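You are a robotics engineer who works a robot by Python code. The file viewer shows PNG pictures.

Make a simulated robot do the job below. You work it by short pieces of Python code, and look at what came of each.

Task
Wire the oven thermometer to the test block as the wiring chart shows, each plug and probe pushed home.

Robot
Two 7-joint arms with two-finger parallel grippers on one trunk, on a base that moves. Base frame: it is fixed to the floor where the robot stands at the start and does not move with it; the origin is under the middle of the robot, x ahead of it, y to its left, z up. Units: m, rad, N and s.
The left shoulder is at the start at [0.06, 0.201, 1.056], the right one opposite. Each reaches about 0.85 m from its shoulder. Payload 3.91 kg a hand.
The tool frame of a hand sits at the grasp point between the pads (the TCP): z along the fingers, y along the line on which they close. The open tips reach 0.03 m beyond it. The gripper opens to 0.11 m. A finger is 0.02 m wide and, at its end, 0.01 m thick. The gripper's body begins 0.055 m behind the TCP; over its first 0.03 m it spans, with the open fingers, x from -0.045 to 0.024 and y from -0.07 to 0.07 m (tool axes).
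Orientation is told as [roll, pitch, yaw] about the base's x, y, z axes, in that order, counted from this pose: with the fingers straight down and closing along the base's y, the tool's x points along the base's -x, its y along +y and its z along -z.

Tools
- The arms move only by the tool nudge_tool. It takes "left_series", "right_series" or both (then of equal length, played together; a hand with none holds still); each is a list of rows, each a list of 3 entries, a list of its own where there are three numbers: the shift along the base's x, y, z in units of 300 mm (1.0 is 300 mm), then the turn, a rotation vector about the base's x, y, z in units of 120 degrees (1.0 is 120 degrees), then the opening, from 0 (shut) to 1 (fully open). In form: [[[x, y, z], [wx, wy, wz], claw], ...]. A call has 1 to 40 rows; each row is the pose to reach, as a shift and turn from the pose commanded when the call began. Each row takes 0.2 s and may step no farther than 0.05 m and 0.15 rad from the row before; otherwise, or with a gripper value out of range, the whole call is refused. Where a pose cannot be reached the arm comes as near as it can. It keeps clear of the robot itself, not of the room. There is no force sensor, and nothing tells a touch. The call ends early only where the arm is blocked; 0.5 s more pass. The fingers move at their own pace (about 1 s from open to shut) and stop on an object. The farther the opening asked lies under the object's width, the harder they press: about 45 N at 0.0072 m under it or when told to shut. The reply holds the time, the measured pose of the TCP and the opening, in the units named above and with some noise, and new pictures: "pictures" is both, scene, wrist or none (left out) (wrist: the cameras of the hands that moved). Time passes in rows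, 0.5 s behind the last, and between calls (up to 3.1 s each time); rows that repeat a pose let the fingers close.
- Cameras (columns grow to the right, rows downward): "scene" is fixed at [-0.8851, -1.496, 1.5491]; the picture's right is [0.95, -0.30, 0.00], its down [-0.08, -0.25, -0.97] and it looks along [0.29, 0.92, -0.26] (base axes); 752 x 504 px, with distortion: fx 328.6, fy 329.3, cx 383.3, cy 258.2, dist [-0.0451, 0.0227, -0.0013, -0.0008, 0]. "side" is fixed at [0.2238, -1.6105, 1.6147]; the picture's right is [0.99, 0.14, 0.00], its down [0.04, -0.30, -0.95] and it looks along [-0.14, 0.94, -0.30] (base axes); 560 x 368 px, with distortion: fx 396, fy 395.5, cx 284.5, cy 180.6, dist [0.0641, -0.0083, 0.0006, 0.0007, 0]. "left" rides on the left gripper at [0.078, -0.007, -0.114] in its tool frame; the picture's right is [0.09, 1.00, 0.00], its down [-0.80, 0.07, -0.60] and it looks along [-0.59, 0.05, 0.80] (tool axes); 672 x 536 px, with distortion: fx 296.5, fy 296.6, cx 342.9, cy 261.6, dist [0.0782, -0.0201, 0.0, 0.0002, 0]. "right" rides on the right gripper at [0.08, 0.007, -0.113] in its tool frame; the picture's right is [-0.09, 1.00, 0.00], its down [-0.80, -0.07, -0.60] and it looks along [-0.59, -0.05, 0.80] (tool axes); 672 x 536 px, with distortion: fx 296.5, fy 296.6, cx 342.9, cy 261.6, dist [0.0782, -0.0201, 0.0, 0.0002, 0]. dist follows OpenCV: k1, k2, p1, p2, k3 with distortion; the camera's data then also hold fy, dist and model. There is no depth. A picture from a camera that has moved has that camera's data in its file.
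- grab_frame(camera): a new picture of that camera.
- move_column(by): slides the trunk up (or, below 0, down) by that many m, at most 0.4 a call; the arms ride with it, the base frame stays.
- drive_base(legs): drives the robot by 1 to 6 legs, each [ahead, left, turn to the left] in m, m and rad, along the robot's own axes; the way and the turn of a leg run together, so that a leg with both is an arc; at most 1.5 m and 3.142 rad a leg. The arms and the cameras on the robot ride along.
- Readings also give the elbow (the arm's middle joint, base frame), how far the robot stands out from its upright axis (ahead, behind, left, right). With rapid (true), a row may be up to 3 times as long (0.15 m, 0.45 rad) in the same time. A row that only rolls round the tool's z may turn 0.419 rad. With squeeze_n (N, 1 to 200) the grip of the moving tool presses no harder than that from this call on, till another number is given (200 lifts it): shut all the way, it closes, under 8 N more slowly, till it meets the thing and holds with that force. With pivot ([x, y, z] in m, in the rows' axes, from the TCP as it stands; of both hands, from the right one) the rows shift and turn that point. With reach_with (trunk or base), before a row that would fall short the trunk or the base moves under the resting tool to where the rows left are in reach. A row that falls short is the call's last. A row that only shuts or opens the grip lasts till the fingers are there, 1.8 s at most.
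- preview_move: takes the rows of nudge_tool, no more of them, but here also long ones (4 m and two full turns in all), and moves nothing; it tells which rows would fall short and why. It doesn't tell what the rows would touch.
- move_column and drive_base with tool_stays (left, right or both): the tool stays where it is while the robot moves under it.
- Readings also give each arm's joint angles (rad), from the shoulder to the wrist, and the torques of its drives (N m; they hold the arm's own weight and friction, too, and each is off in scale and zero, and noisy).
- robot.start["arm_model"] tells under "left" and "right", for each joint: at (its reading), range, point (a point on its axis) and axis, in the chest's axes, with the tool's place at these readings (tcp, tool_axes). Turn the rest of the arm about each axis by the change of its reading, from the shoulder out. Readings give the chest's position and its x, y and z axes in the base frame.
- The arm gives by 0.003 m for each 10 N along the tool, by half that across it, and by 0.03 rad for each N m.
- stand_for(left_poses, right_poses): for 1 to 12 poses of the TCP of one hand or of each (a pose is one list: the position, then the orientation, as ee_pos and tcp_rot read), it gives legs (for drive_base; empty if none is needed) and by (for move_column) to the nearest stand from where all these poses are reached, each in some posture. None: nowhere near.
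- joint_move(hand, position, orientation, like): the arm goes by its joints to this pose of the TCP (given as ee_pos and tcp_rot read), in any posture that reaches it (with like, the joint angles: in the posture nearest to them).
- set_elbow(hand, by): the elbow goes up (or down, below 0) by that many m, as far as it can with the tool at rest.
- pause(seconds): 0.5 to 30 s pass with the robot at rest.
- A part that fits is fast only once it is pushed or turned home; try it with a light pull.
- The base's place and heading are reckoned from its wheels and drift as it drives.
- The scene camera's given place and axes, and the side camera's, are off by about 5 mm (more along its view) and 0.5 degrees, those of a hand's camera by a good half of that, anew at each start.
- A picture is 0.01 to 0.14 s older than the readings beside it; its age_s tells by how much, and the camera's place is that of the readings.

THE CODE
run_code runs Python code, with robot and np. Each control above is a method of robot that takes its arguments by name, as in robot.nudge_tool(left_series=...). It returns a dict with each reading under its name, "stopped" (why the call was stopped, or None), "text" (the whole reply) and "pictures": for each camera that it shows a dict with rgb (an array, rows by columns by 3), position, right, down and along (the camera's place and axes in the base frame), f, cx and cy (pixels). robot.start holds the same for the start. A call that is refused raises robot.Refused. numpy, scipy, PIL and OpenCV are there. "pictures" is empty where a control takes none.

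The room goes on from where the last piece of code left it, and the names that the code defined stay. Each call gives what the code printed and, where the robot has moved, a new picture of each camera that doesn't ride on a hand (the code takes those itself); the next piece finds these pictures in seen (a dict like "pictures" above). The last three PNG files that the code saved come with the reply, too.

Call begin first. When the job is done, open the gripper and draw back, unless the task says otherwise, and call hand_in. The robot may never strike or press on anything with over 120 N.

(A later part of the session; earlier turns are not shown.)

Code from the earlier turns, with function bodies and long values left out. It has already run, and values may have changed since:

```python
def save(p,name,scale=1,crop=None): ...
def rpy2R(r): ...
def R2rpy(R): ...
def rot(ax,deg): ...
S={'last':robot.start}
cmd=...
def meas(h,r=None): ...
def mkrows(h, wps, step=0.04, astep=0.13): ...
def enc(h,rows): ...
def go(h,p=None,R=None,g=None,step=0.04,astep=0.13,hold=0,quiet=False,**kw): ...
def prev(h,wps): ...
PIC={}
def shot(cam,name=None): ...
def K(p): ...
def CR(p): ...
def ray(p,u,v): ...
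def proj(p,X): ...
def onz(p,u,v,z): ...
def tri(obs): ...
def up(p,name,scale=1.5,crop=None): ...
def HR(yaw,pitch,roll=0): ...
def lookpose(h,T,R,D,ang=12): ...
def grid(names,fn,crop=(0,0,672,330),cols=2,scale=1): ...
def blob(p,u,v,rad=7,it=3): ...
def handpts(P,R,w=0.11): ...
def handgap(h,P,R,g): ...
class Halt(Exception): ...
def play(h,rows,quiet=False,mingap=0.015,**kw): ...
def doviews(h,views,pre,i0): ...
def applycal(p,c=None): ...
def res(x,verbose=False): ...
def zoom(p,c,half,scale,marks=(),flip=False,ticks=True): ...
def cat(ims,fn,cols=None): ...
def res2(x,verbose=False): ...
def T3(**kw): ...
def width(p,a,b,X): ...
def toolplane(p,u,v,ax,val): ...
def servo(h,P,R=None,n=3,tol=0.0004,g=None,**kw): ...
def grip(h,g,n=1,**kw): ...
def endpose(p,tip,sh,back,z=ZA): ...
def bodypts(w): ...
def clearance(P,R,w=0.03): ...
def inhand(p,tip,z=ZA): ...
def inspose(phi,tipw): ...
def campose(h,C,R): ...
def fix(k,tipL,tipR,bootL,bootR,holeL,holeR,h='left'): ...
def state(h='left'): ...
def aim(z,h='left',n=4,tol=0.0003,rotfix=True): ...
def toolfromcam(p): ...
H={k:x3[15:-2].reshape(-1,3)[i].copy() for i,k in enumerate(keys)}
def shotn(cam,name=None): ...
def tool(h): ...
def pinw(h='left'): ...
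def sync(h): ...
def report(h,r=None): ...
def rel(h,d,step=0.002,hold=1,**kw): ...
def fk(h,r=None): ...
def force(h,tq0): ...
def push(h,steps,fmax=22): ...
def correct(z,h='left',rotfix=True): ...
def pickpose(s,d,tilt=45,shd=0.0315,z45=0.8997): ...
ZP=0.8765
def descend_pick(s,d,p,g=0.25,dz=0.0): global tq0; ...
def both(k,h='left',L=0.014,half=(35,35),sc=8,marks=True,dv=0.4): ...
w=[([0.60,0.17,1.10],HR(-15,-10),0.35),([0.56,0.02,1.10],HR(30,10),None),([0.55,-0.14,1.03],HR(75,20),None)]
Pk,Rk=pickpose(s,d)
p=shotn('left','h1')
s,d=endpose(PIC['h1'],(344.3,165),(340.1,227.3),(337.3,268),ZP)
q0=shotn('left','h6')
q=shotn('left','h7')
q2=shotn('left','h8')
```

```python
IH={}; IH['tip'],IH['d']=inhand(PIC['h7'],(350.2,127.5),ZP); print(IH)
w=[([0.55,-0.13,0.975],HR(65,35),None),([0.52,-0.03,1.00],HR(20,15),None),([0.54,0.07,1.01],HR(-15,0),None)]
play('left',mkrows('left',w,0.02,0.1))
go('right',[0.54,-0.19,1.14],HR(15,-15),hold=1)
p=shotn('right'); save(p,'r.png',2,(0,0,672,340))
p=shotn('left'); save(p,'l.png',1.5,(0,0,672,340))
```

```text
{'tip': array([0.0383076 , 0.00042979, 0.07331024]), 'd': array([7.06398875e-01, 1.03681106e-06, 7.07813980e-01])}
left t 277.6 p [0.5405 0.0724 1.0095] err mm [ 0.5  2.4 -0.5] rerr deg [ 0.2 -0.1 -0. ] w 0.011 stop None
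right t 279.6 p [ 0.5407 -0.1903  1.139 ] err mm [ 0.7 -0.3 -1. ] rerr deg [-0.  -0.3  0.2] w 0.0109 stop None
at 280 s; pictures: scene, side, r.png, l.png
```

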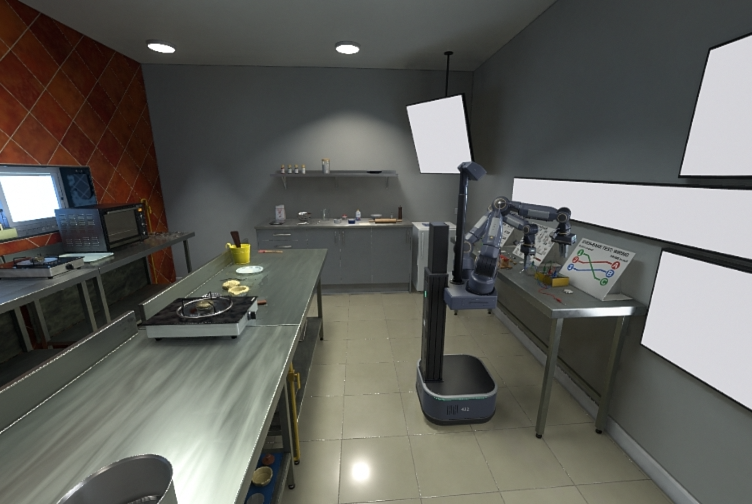

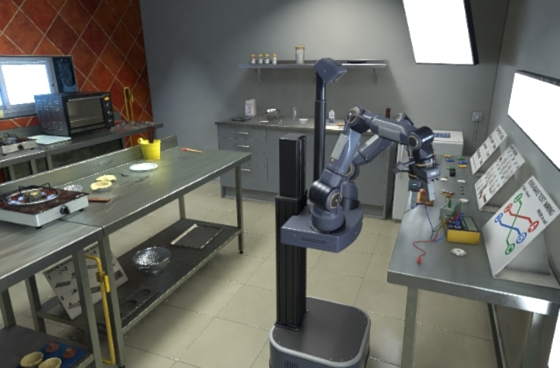

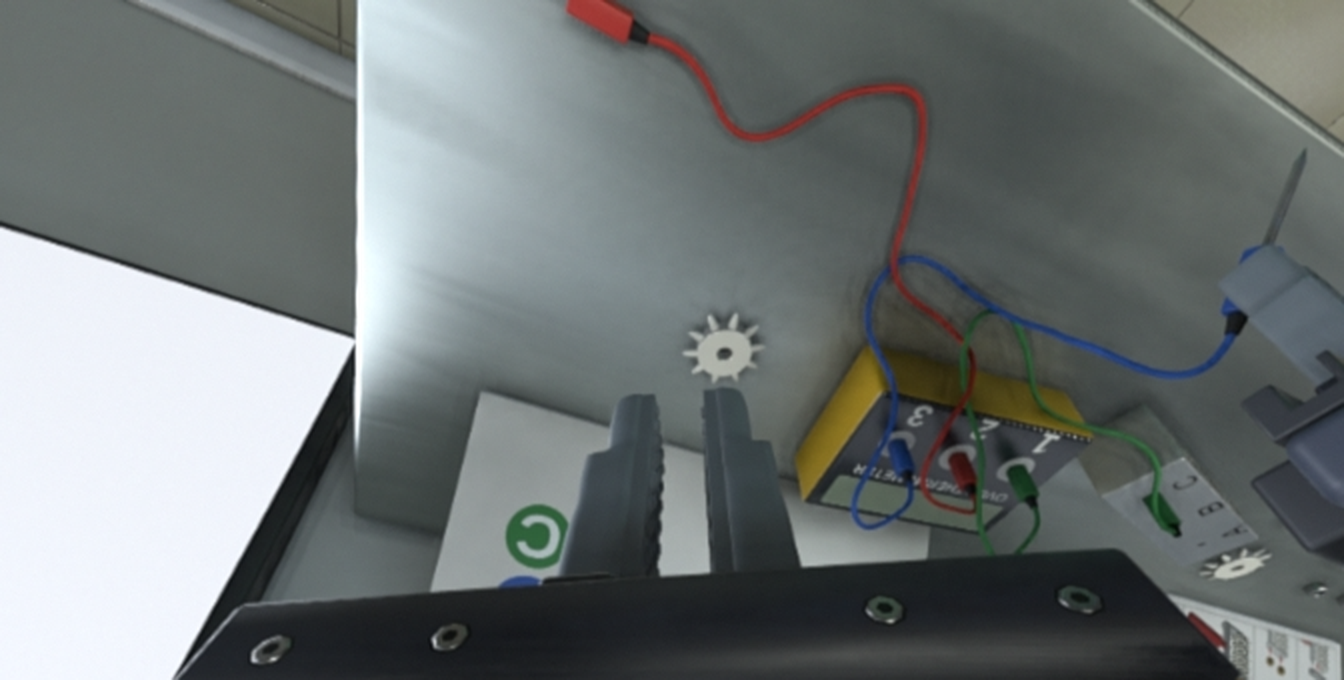

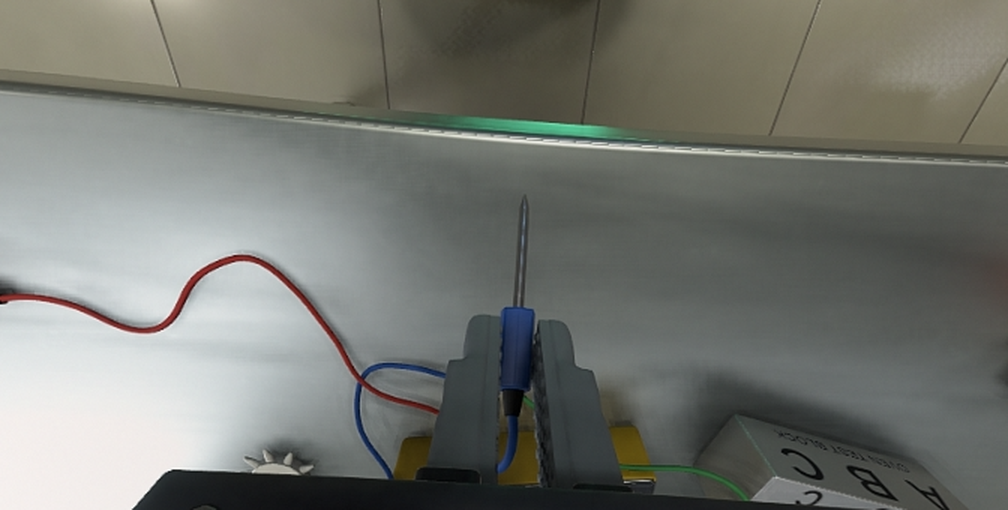

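```python
PHI=-24
Pi,Ri=inspose(PHI,H['B']+[0,0,0.025]); print(Pi,clearance(Pi,Ri),clearance(Pi-[0,0,0.075],Ri))
w=[([0.60,0.17,1.03],HR(-22,-28),None),([0.67,0.26,1.04],HR(-24,-45),None),(Pi,Ri,None)]
print([min(clearance(np.array(a),b).values()) for a,b,_ in w])
play('left',mkrows('left',w[:2],0.02,0.1)); print(S['last']['left_joint torques'])
go('right',[0.58,-0.12,1.14],HR(25,-25),hold=1)
p=shotn('right'); save(p,'r.png',2,(0,0,672,340))
```

```text
[0.72856001 0.26883234 1.03496066] {'block': 0.133, 'therm': 0.164, 'jig': 0.152, 'jigh': 0.085, 'mast': 0.127, 'table': 0.169} {'block': 0.067, 'therm': 0.114, 'jig': 0.081, 'jigh': 0.043, 'mast': 0.119, 'table': 0.094}
[0.174, 0.107, 0.085]
left t 283.0 p [0.6719 0.2605 1.0398] err mm [ 1.9  0.5 -0.2] rerr deg [0.1 0.  0.2] w 0.011 stop None
[-2.46, -7.93, 3.33, -5.79, -0.23, -0.42, 0.08]
right t 284.0 p [ 0.5793 -0.1194  1.1388] err mm [-0.7  0.6 -1.2] rerr deg [-0.  -0.1  0.3] w 0.0109 stop None
at 284 s; pictures: scene, side, r.png
```

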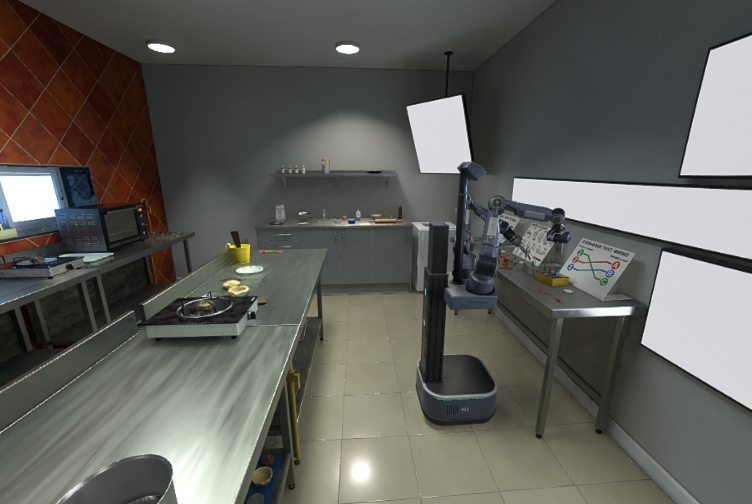

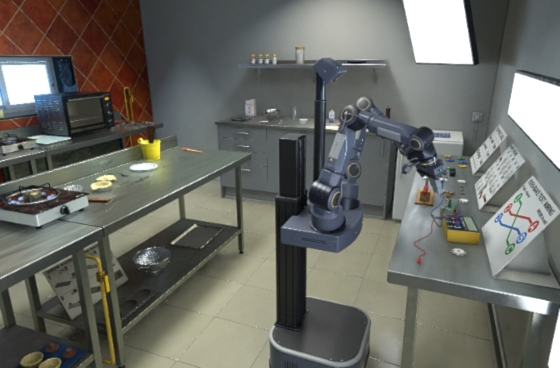

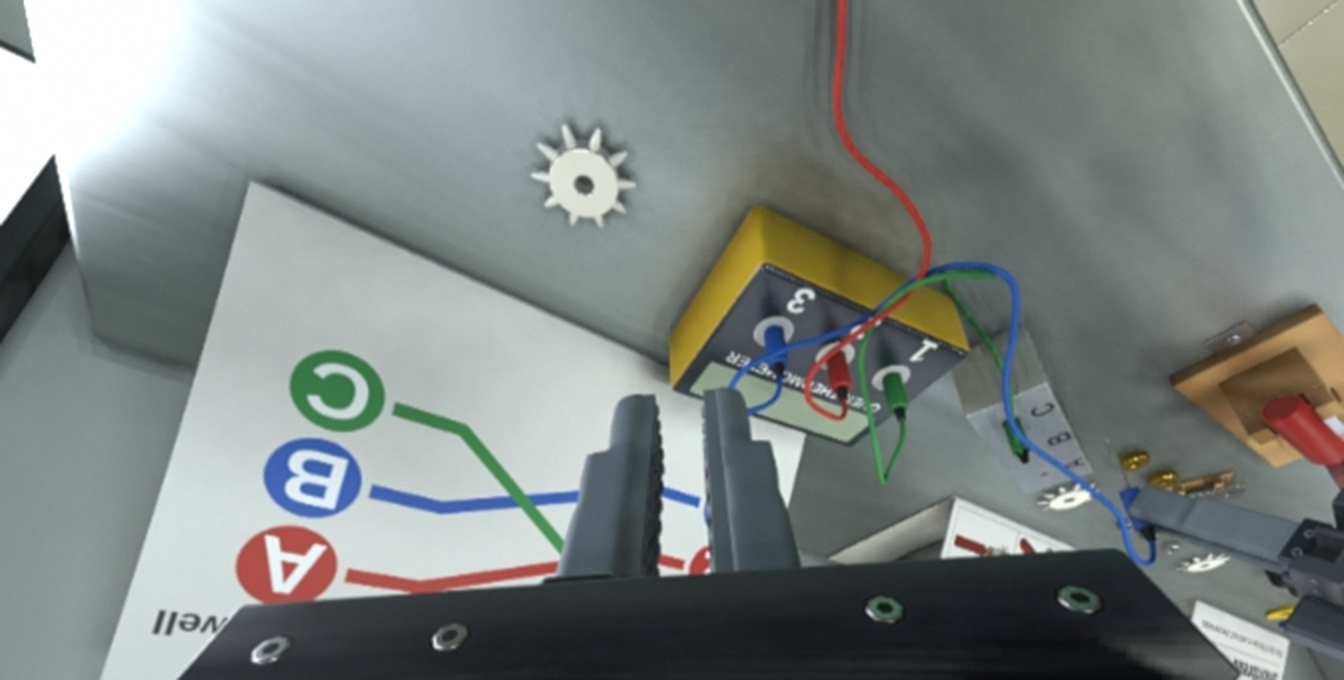

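```python
go('left',Pi,Ri,step=0.015)
Pi,Ri=inspose(PHI,H['B']+[0,0,0.012])
go('left',Pi,Ri,step=0.01,hold=1); print(S['last']['left_joint torques'])
R=HR(35,-45); P=campose('right',[0.66,0.04,1.115],R); print(P,handgap('right',P,R,0.1),clearance(P,R))
go('right',[0.68,0.0,1.13],HR(30,-38))
go('right',P,R,hold=2)
both('B',L=0.045,half=(40,95),sc=6,dv=0.85); save(PIC['R'],'r.png',1.5,(0,0,672,340)); save(PIC['L'],'l.png',1.5,(0,0,672,340))
```

```text
left t 285.4 p [0.7307 0.2685 1.0331] err mm [ 2.1 -0.4 -1.9] rerr deg [ 0.2 -0.1  0.2] w 0.011 stop None
left t 286.1 p [0.7296 0.2698 1.0225] err mm [1.1 0.9 0.5] rerr deg [ 0.1 -0.1  0.2] w 0.011 stop None
[-3.31, -10.18, 4.57, -5.03, -0.24, -0.44, 0.06]
[0.77580603 0.11254283 1.09166548] 0.058881666473769224 {'block': 0.192, 'therm': 0.169, 'jig': 0.328, 'jigh': 0.291, 'mast': 0.342, 'table': 0.225}
right t 287.5 p [0.679  0.0014 1.1268] err mm [-1.   1.4 -3.2] rerr deg [ 0.1 -0.2  0.2] w 0.0109 stop None
right t 289.7 p [0.7775 0.1129 1.089 ] err mm [ 1.7  0.3 -2.7] rerr deg [ 0.  -0.3  0.3] w 0.0109 stop None
left [[350.2, 127.5], [345.3, 205.8], [348.1, 107.4]]
right [[529.0, 37.5], [537.3, 98.5], [529.1, 20.0]]
at 290 s; pictures: scene, side, z.png, r.png, l.png
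```

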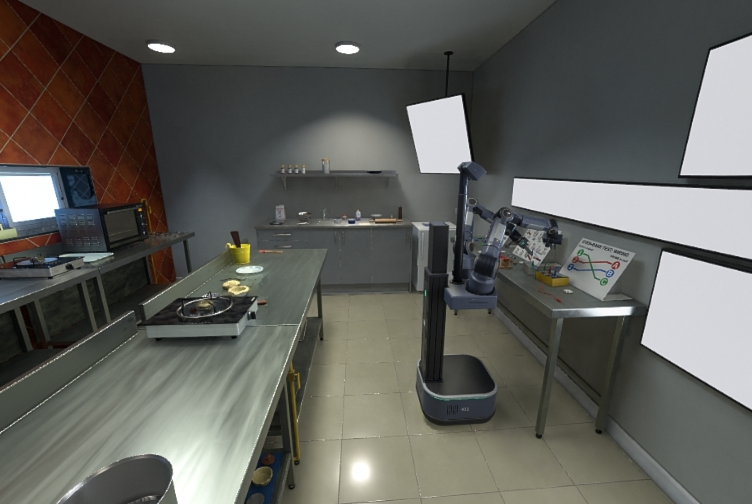

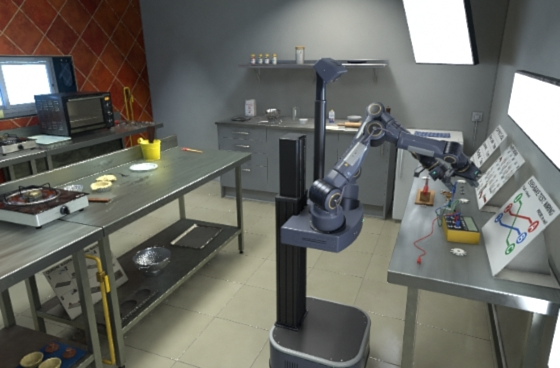

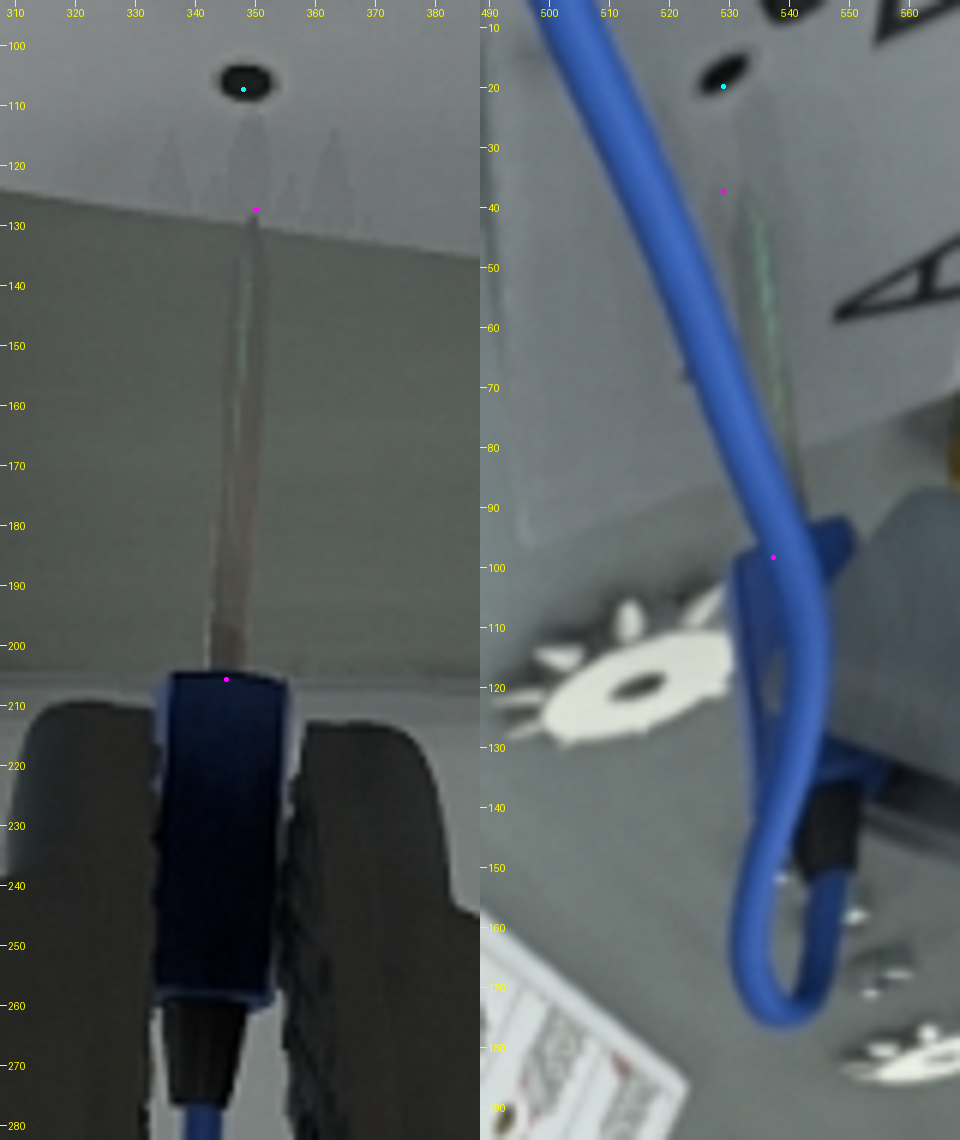

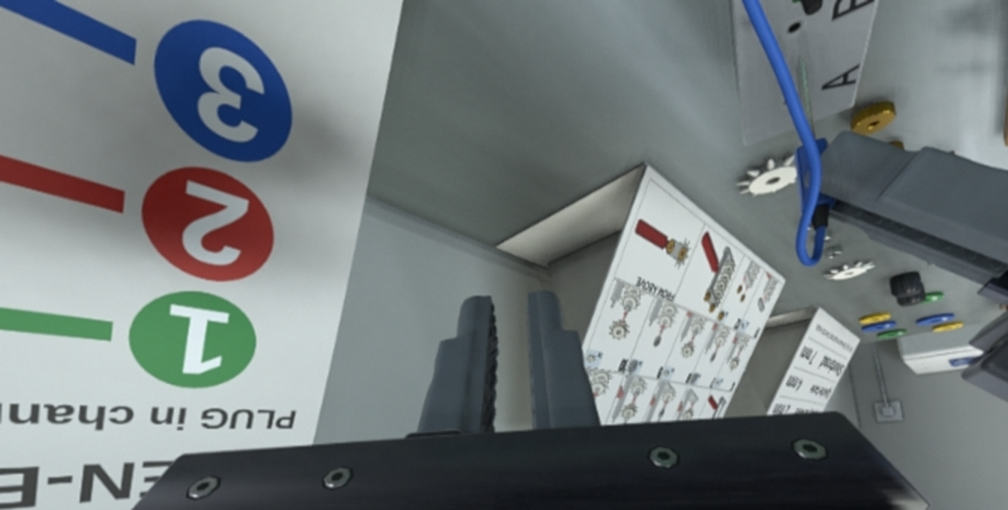

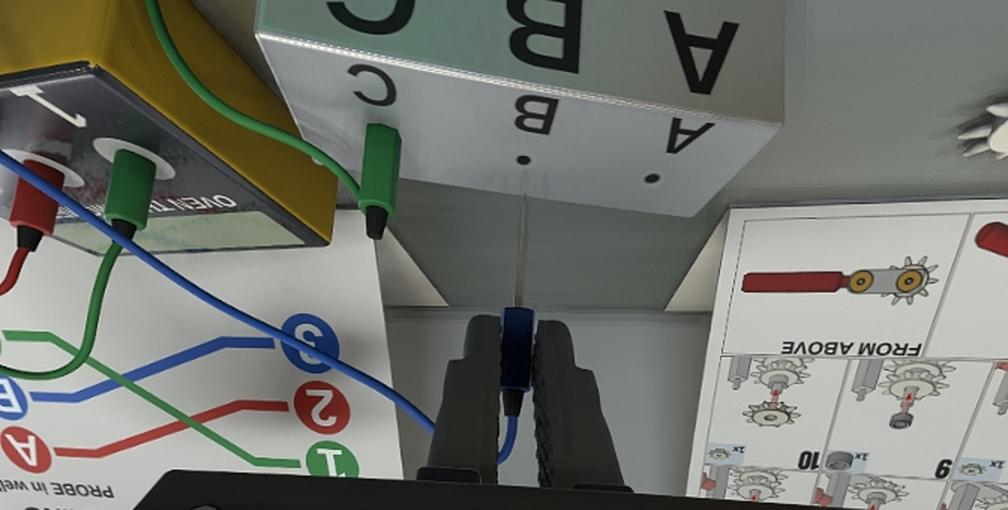

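```python
fix('B',(350,128),(532.5,35.5),(340.8,276.5),(546.5,151.3),(348.4,106.2),(529,17.8))
correct(0.003)
both('B',L=0.045,half=(30,40),sc=9,dv=0.6,marks=False)
```

```text
tip-hole mm [ 0.1   1.57 12.78] tip vs model [-1.8  0.2  0.8] hole vs model [ 0.  -0.1 -1.1] [array([-0.5, -1. ]), array([-0.4,  1.1])] [array([-0.3, -0.6]), array([-0.2,  0.7])]
dir deg [-0.74  0.16] len 0.0822 [array([-0.1, -0.4]), array([0. , 0.4])]
shift [-0.1 -1.6 -9.8] turn [-0.2 -0.7 -0. ]
left t 290.7 p [0.728  0.2704 1.0107] err mm [ 0.5  2.9 -1.1] rerr deg [-0.1 -0.2 -0.3] w 0.011 stop None
left [[349.5, 127.0], [344.8, 206.5], [348.1, 123.2]]
right [[532.1, 22.2], [541.0, 83.4], [528.6, 18.7]]
at 291 s; pictures: scene, side, z.png
```

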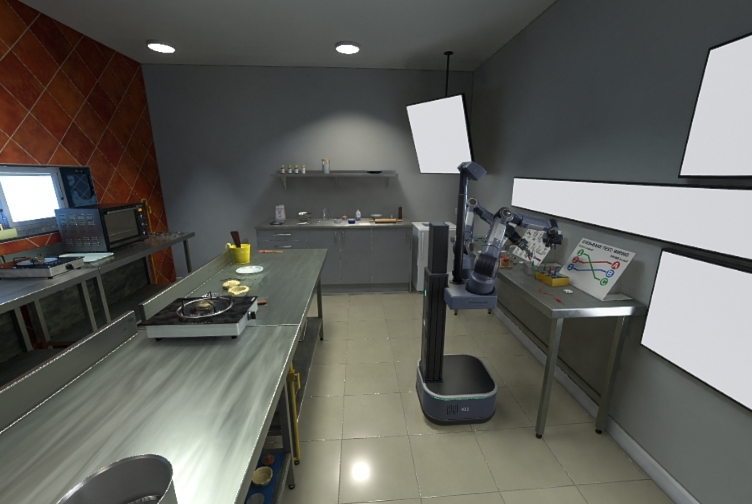

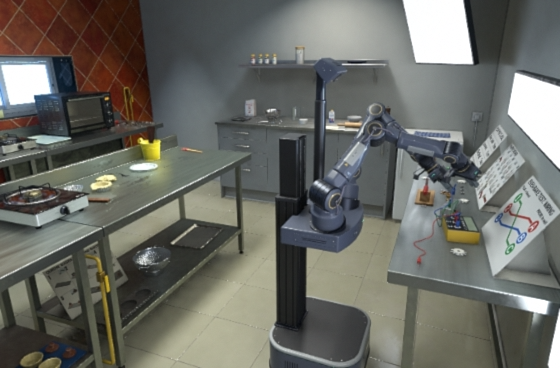

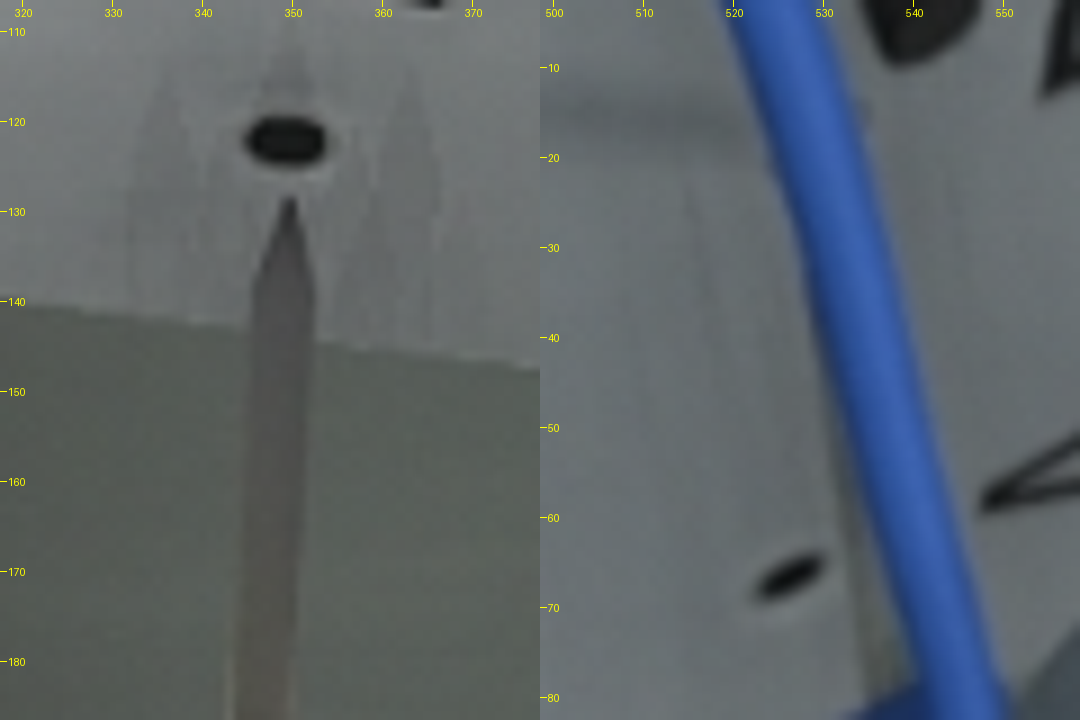

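```python
tq0=np.array(S['last']['left_joint torques'])
rel('left',[0,-0.2,-1],quiet=True)
push('left',[3,3,4,5,5,5],fmax=7)
both('B',L=0.045,half=(35,50),sc=8,dv=0.6,marks=False)
```

```text
depth [-0.9 -1.5  0.5] F [ 1.2 -0.1 -0.5]
depth [ 0.2  0.5 -3.1] F [ 1.6 -0.4 -1.6]
depth [-0.7 -0.9 -6.1] F [ 2.4  1.1 -0.4]
depth [ -0.1   1.  -11.8] F [ 3.9  0.3 -1. ]
depth [ -0.5  -1.  -16.2] F [ 3.5  1.4 -0.5]
depth [  0.9   0.1 -20.9] F [4.1 1.2 0.6]
left [[349.5, 127.0], [344.8, 206.5], [346.7, 162.8]]
right [[523.6, -7.7], [532.1, 51.7], [528.7, 18.5]]
at 297 s; pictures: scene, side, z.png
```

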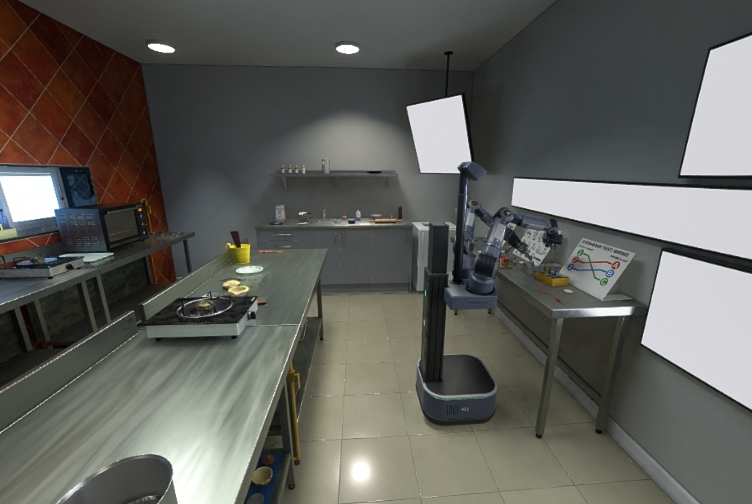

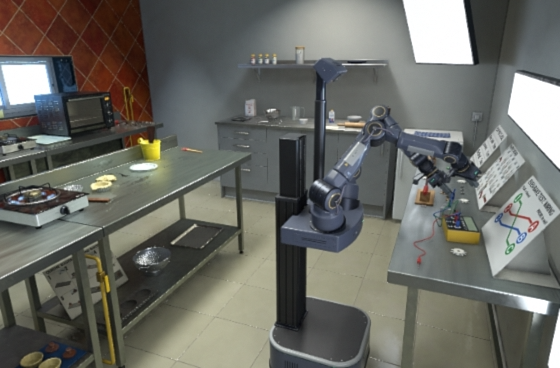

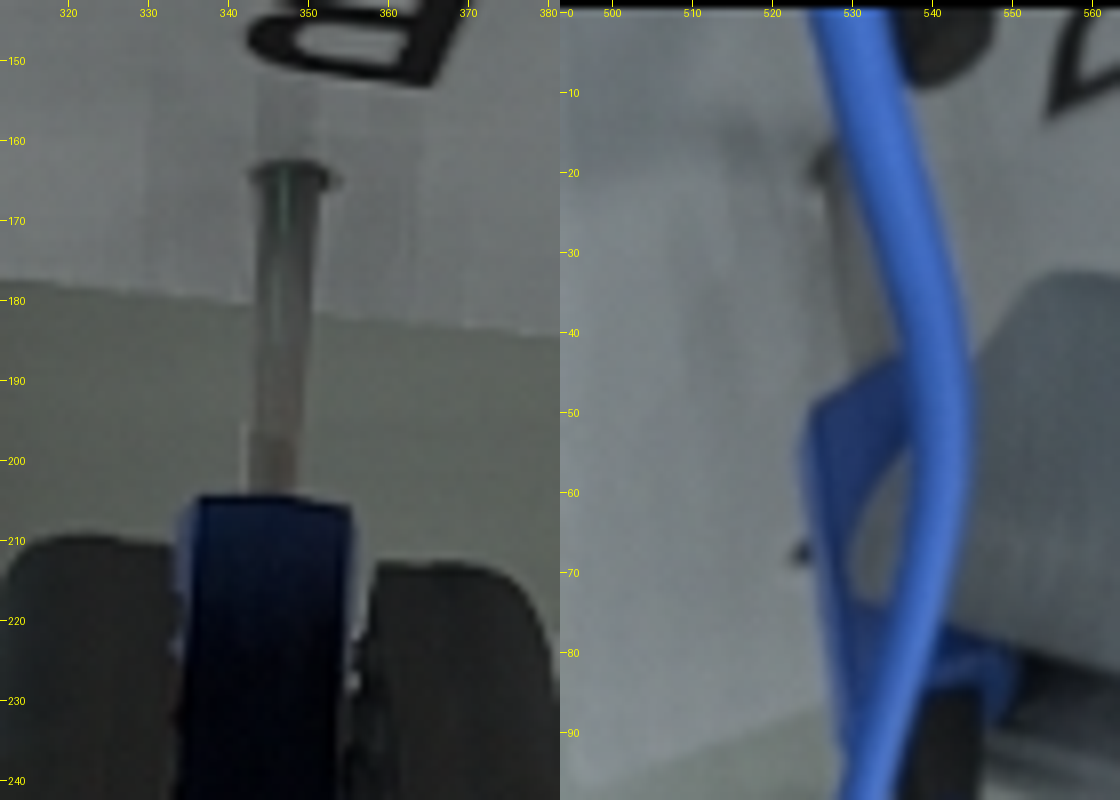

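```python
rel('left',[0.4,0,0],quiet=True)
push('left',[5,5,5,4,3,2,2,2,2,1.5,1.5,1.5],fmax=15)
both('B',L=0.045,half=(45,50),sc=7,dv=0.6,marks=False)
```

```text
depth [ -1.1  -0.3 -24.9] F [5.3 1.  1.7]
depth [  1.   -0.6 -29.7] F [5.1 0.7 4. ]
depth [  0.6  -1.7 -33.7] F [7.8 0.2 3.2]
depth [  1.4  -1.3 -39. ] F [6.8 0.3 2.3]
depth [  0.4  -0.  -41.3] F [ 6.1 -0.7  2.1]
depth [  0.1  -0.9 -43.3] F [ 6.1 -1.2  2. ]
depth [  0.   -0.4 -45.3] F [ 4.7 -0.7  3.8]
depth [  0.7  -0.2 -45.4] F [ 7.2 -0.5  5.9]
depth [  0.8  -1.3 -45.2] F [6.7 0.5 9.9]
depth [  1.4  -0.6 -45.4] F [ 7.7  0.6 10.7]
depth [  1.   -0.9 -45. ] F [ 7.   1.3 15.5]
left [[349.5, 127.0], [344.8, 206.5], [345.7, 206.7]]
right [[517.0, -36.0], [526.8, 20.4], [526.9, 21.0]]
at 306 s; pictures: scene, side, z.png
```

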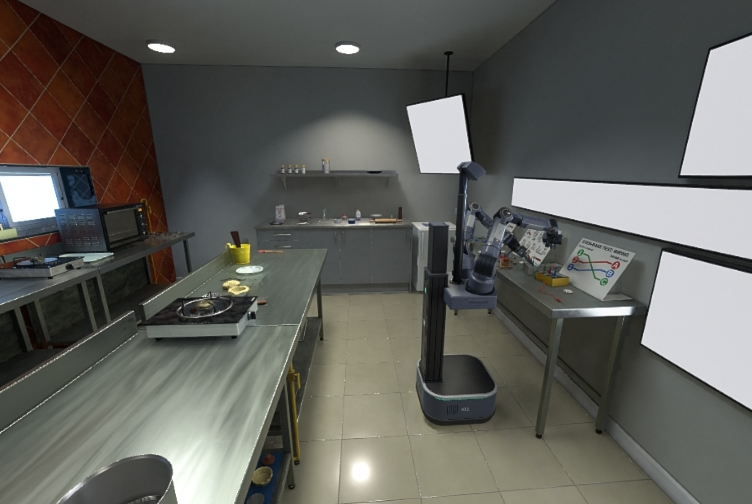

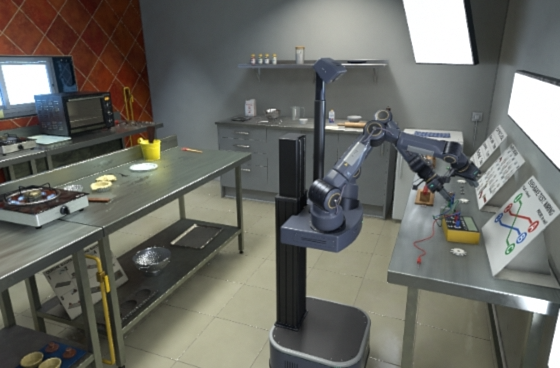

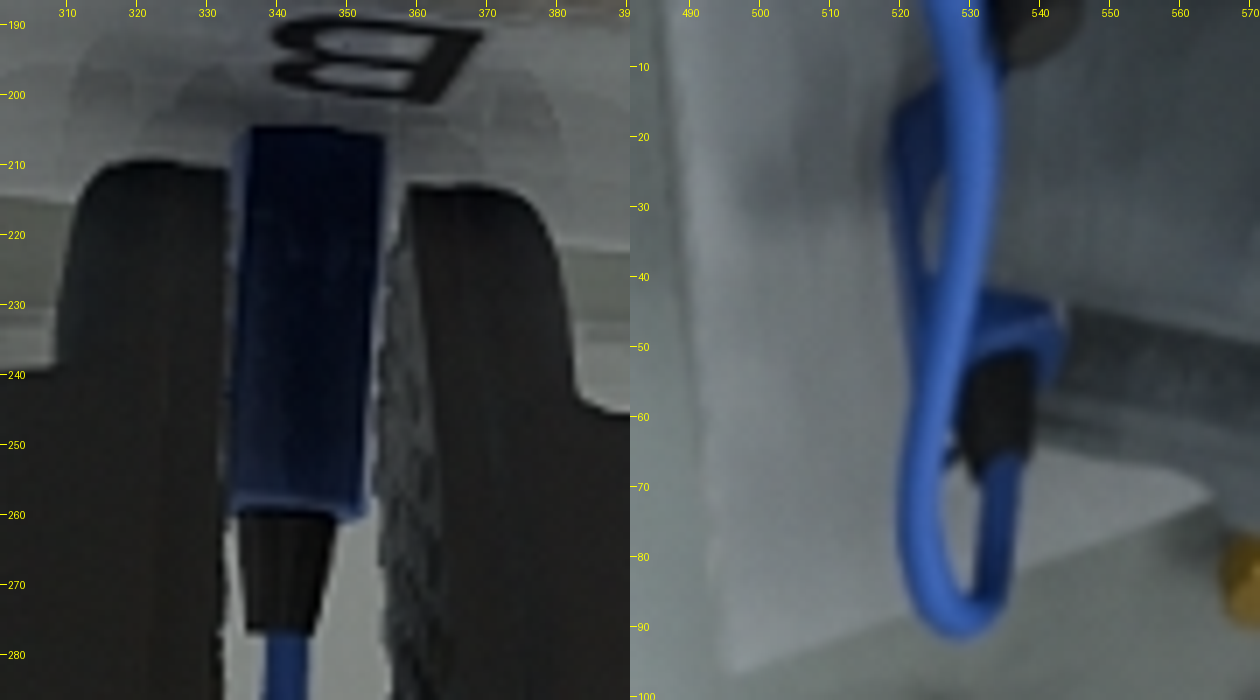

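```python
push('left',[-4,-2.5])
grip('left',0.15); grip('left',0.22)
R=cmd['left']['R']
go('left',cmd['left']['p']-R[:,2]*0.04,step=0.008,hold=1)
a=shotn('left','sB'); save(a,'l.png',2,(0,0,672,340))
go('right',[0.68,0.0,1.15],HR(20,-25),hold=1)
p=shotn('right'); save(p,'r.png',2,(0,0,672,340))
```

```text
depth [  2.1  -1.3 -45.3] F [6.2 0.7 6.8]
depth [  1.4  -0.5 -45.2] F [ 9.  -1.2 -0.3]
left t 307.8 p [0.7281 0.2686 0.9595] err mm [0.2 1.3 0.2] rerr deg [-0.1 -0.2 -0.2] w 0.017 stop None
left t 308.6 p [0.728  0.2689 0.9599] err mm [0.2 1.6 0.5] rerr deg [-0.1 -0.2 -0.2] w 0.0241 stop None
left t 310.0 p [0.7022 0.2795 0.9866] err mm [ 0.6  0.7 -0.7] rerr deg [-0.2 -0.1 -0.2] w 0.0241 stop None
right t 311.5 p [6.7850e-01 6.0000e-04 1.1484e+00] err mm [-1.5  0.6 -1.6] rerr deg [-0.1 -0.3  0. ] w 0.0109 stop None
at 311 s; pictures: scene, side, l.png, r.png
```

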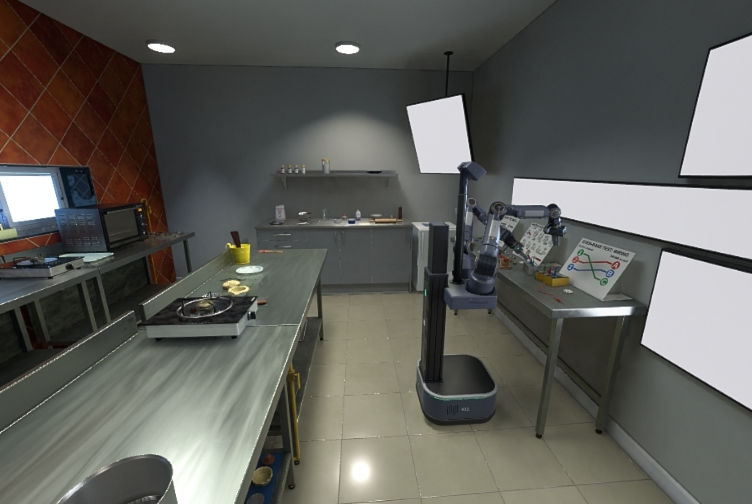

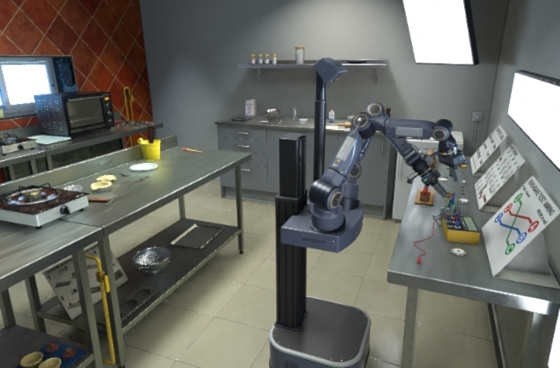

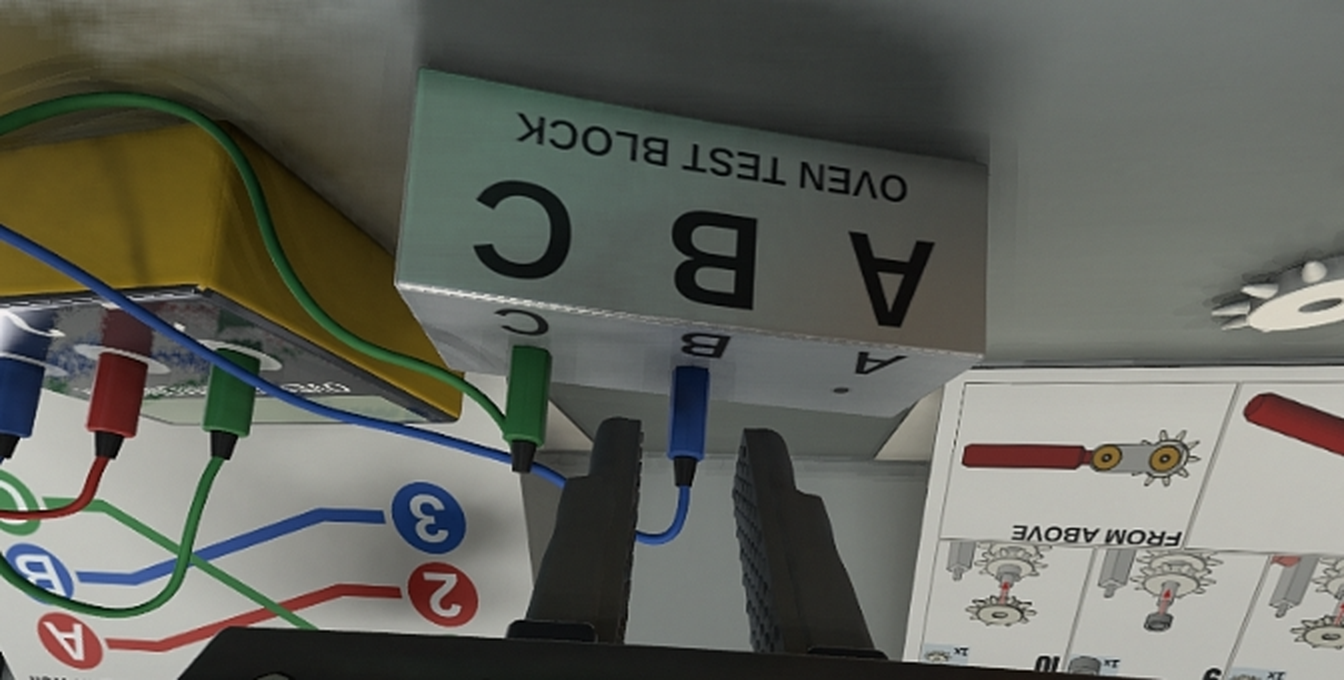

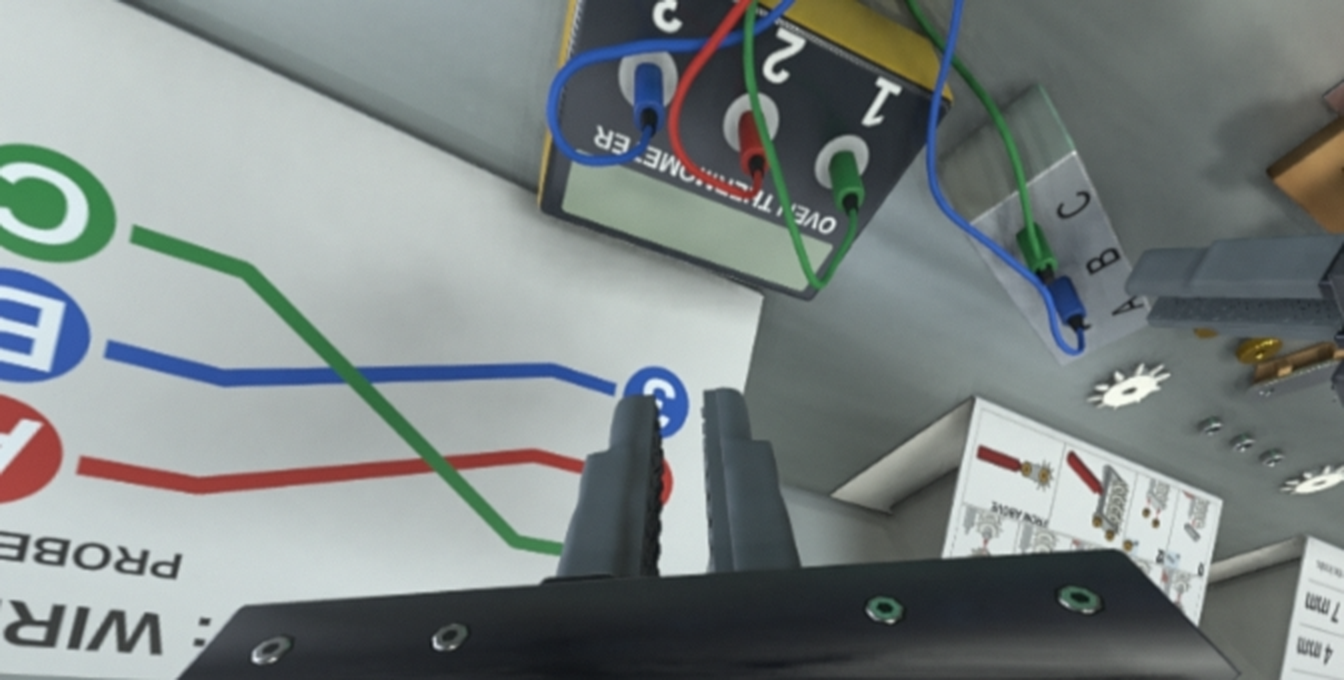

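```python
go('right',[0.62,-0.02,1.14],HR(-13,0),1.0,hold=4)
p=shotn('right','sv3'); save(p,'r.png',2,(0,0,672,340))
go('right',[0.52,-0.25,1.18],HR(-13,0),0.1)
go('right',[0.42,-0.46,1.22],HR(-25,0))
go('left',cmd['left']['p']+[-0.03,-0.01,0.08],step=0.02)
w=[([0.60,0.17,1.11],HR(-15,-10),0.35),([0.55,0.02,1.10],HR(30,10),None),([0.52,-0.16,1.03],HR(75,20),None)]
play('left',mkrows('left',w)); go('left',hold=1)
p=shotn('left','q0'); save(p,'l.png',2,(0,0,672,340))
```

```text
right t 313.5 p [ 0.6218 -0.0189  1.1415] err mm [1.8 1.1 1.5] rerr deg [ 0.1 -0.1 -0.1] w 0.1098 stop None
right t 316.0 p [ 0.5209 -0.2492  1.1795] err mm [ 0.9  0.8 -0.5] rerr deg [0.2 0.1 0.1] w 0.0111 stop None
right t 317.8 p [ 0.4223 -0.4615  1.2158] err mm [ 2.3 -1.5 -4.2] rerr deg [0.3 0.1 0.1] w 0.0111 stop None
left t 319.9 p [0.6716 0.2694 1.0667] err mm [-0.1  0.5 -0.6] rerr deg [-0.1 -0.1 -0.2] w 0.0241 stop None
left t 324.3 p [ 0.5201 -0.1589  1.0316] err mm [0.1 1.1 1.6] rerr deg [ 0.2 -0.1 -0.2] w 0.0389 stop None
left t 325.5 p [ 0.5213 -0.1578  1.0313] err mm [1.3 2.2 1.3] rerr deg [ 0.2 -0.2 -0.3] w 0.0389 stop None
at 326 s; pictures: scene, side, r.png, l.png
```

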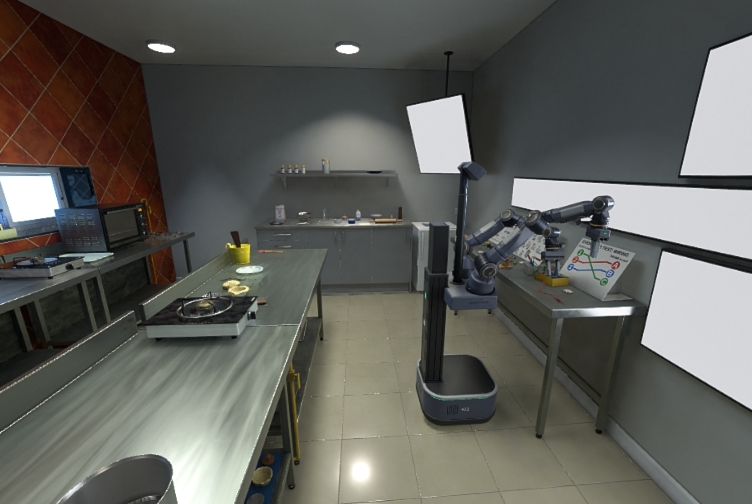

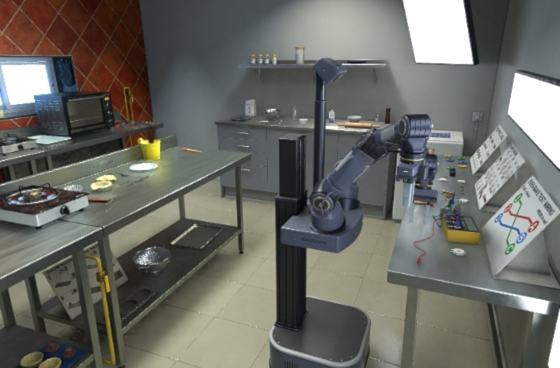

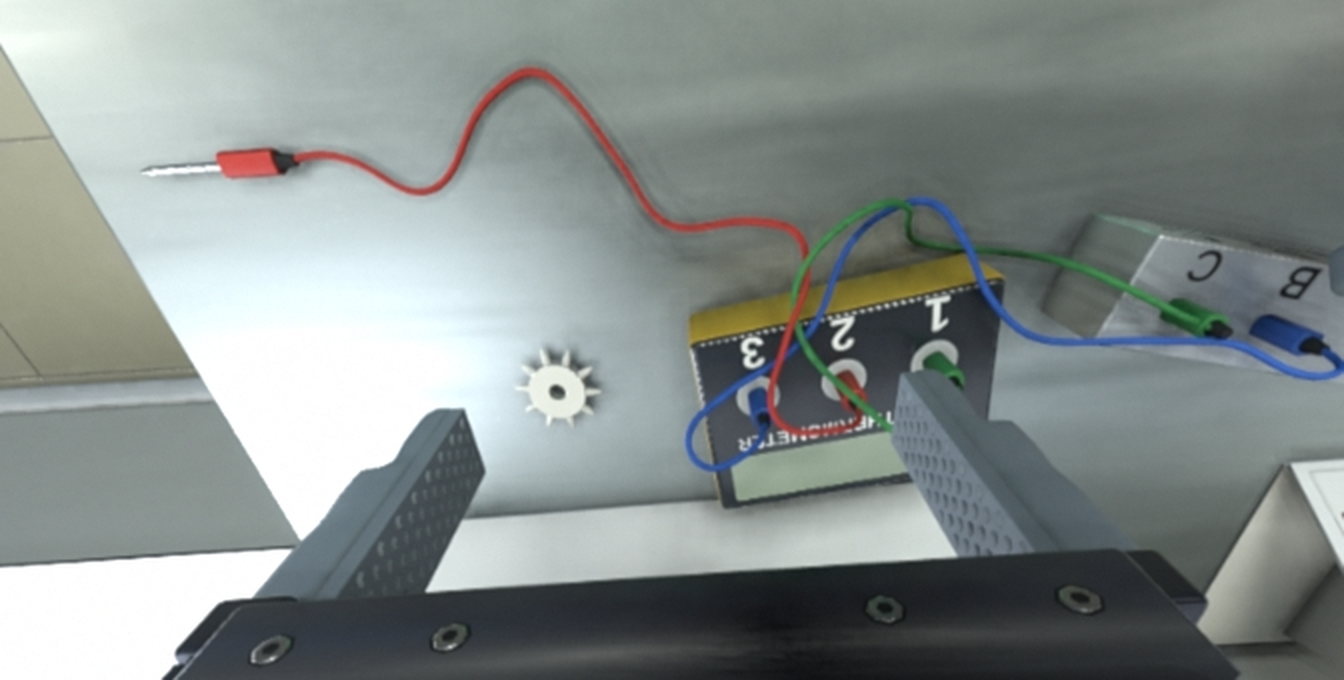

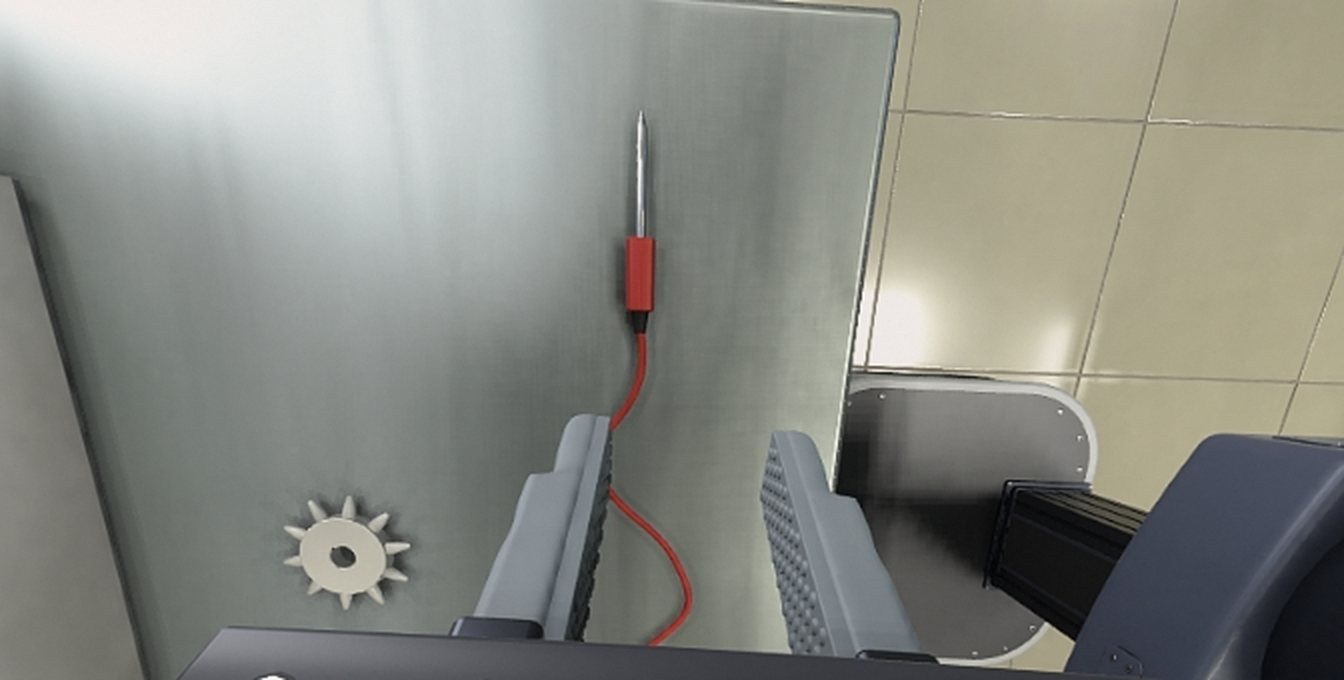

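```python
s,d=endpose(PIC['q0'],(320.5,55),(320.2,119),(319.8,155),ZP)
Pk,Rk=pickpose(s,d); print(Pk,clearance(Pk,Rk))
go('left',Pk+[0,0,0.045],Rk,0.27,step=0.025,hold=1); print(S['last']['left_joint angles'],S['last']['left_elbow'])
p=shotn('left','h1')
zoom(p,(340,220),(100,100),5,[(*u,'magenta') for u in proj(p,[s,s+d*0.045,s-d*0.028])]).save('z.png')
```

```text
tip [ 0.5112 -0.2827  0.8765] sh [ 0.5206 -0.2388  0.8765] back [ 0.5266 -0.2113  0.8765] yaw -102.2 len 0.0449 0.0282
[ 0.52722466 -0.20802055  0.8997    ] {'block': 0.259, 'therm': 0.103, 'jig': 0.421, 'jigh': 0.405, 'mast': 0.503, 'table': 0.037}
left t 326.9 p [ 0.5286 -0.2068  0.9465] err mm [1.4 1.2 1.8] rerr deg [ 0.3  0.1 -0.3] w 0.0299 stop None
[-0.298, 1.229, 0.698, 1.326, -0.6, 0.506, 2.585] [0.5402, 0.228, 1.1944]
at 327 s; pictures: scene, side, z.png
```

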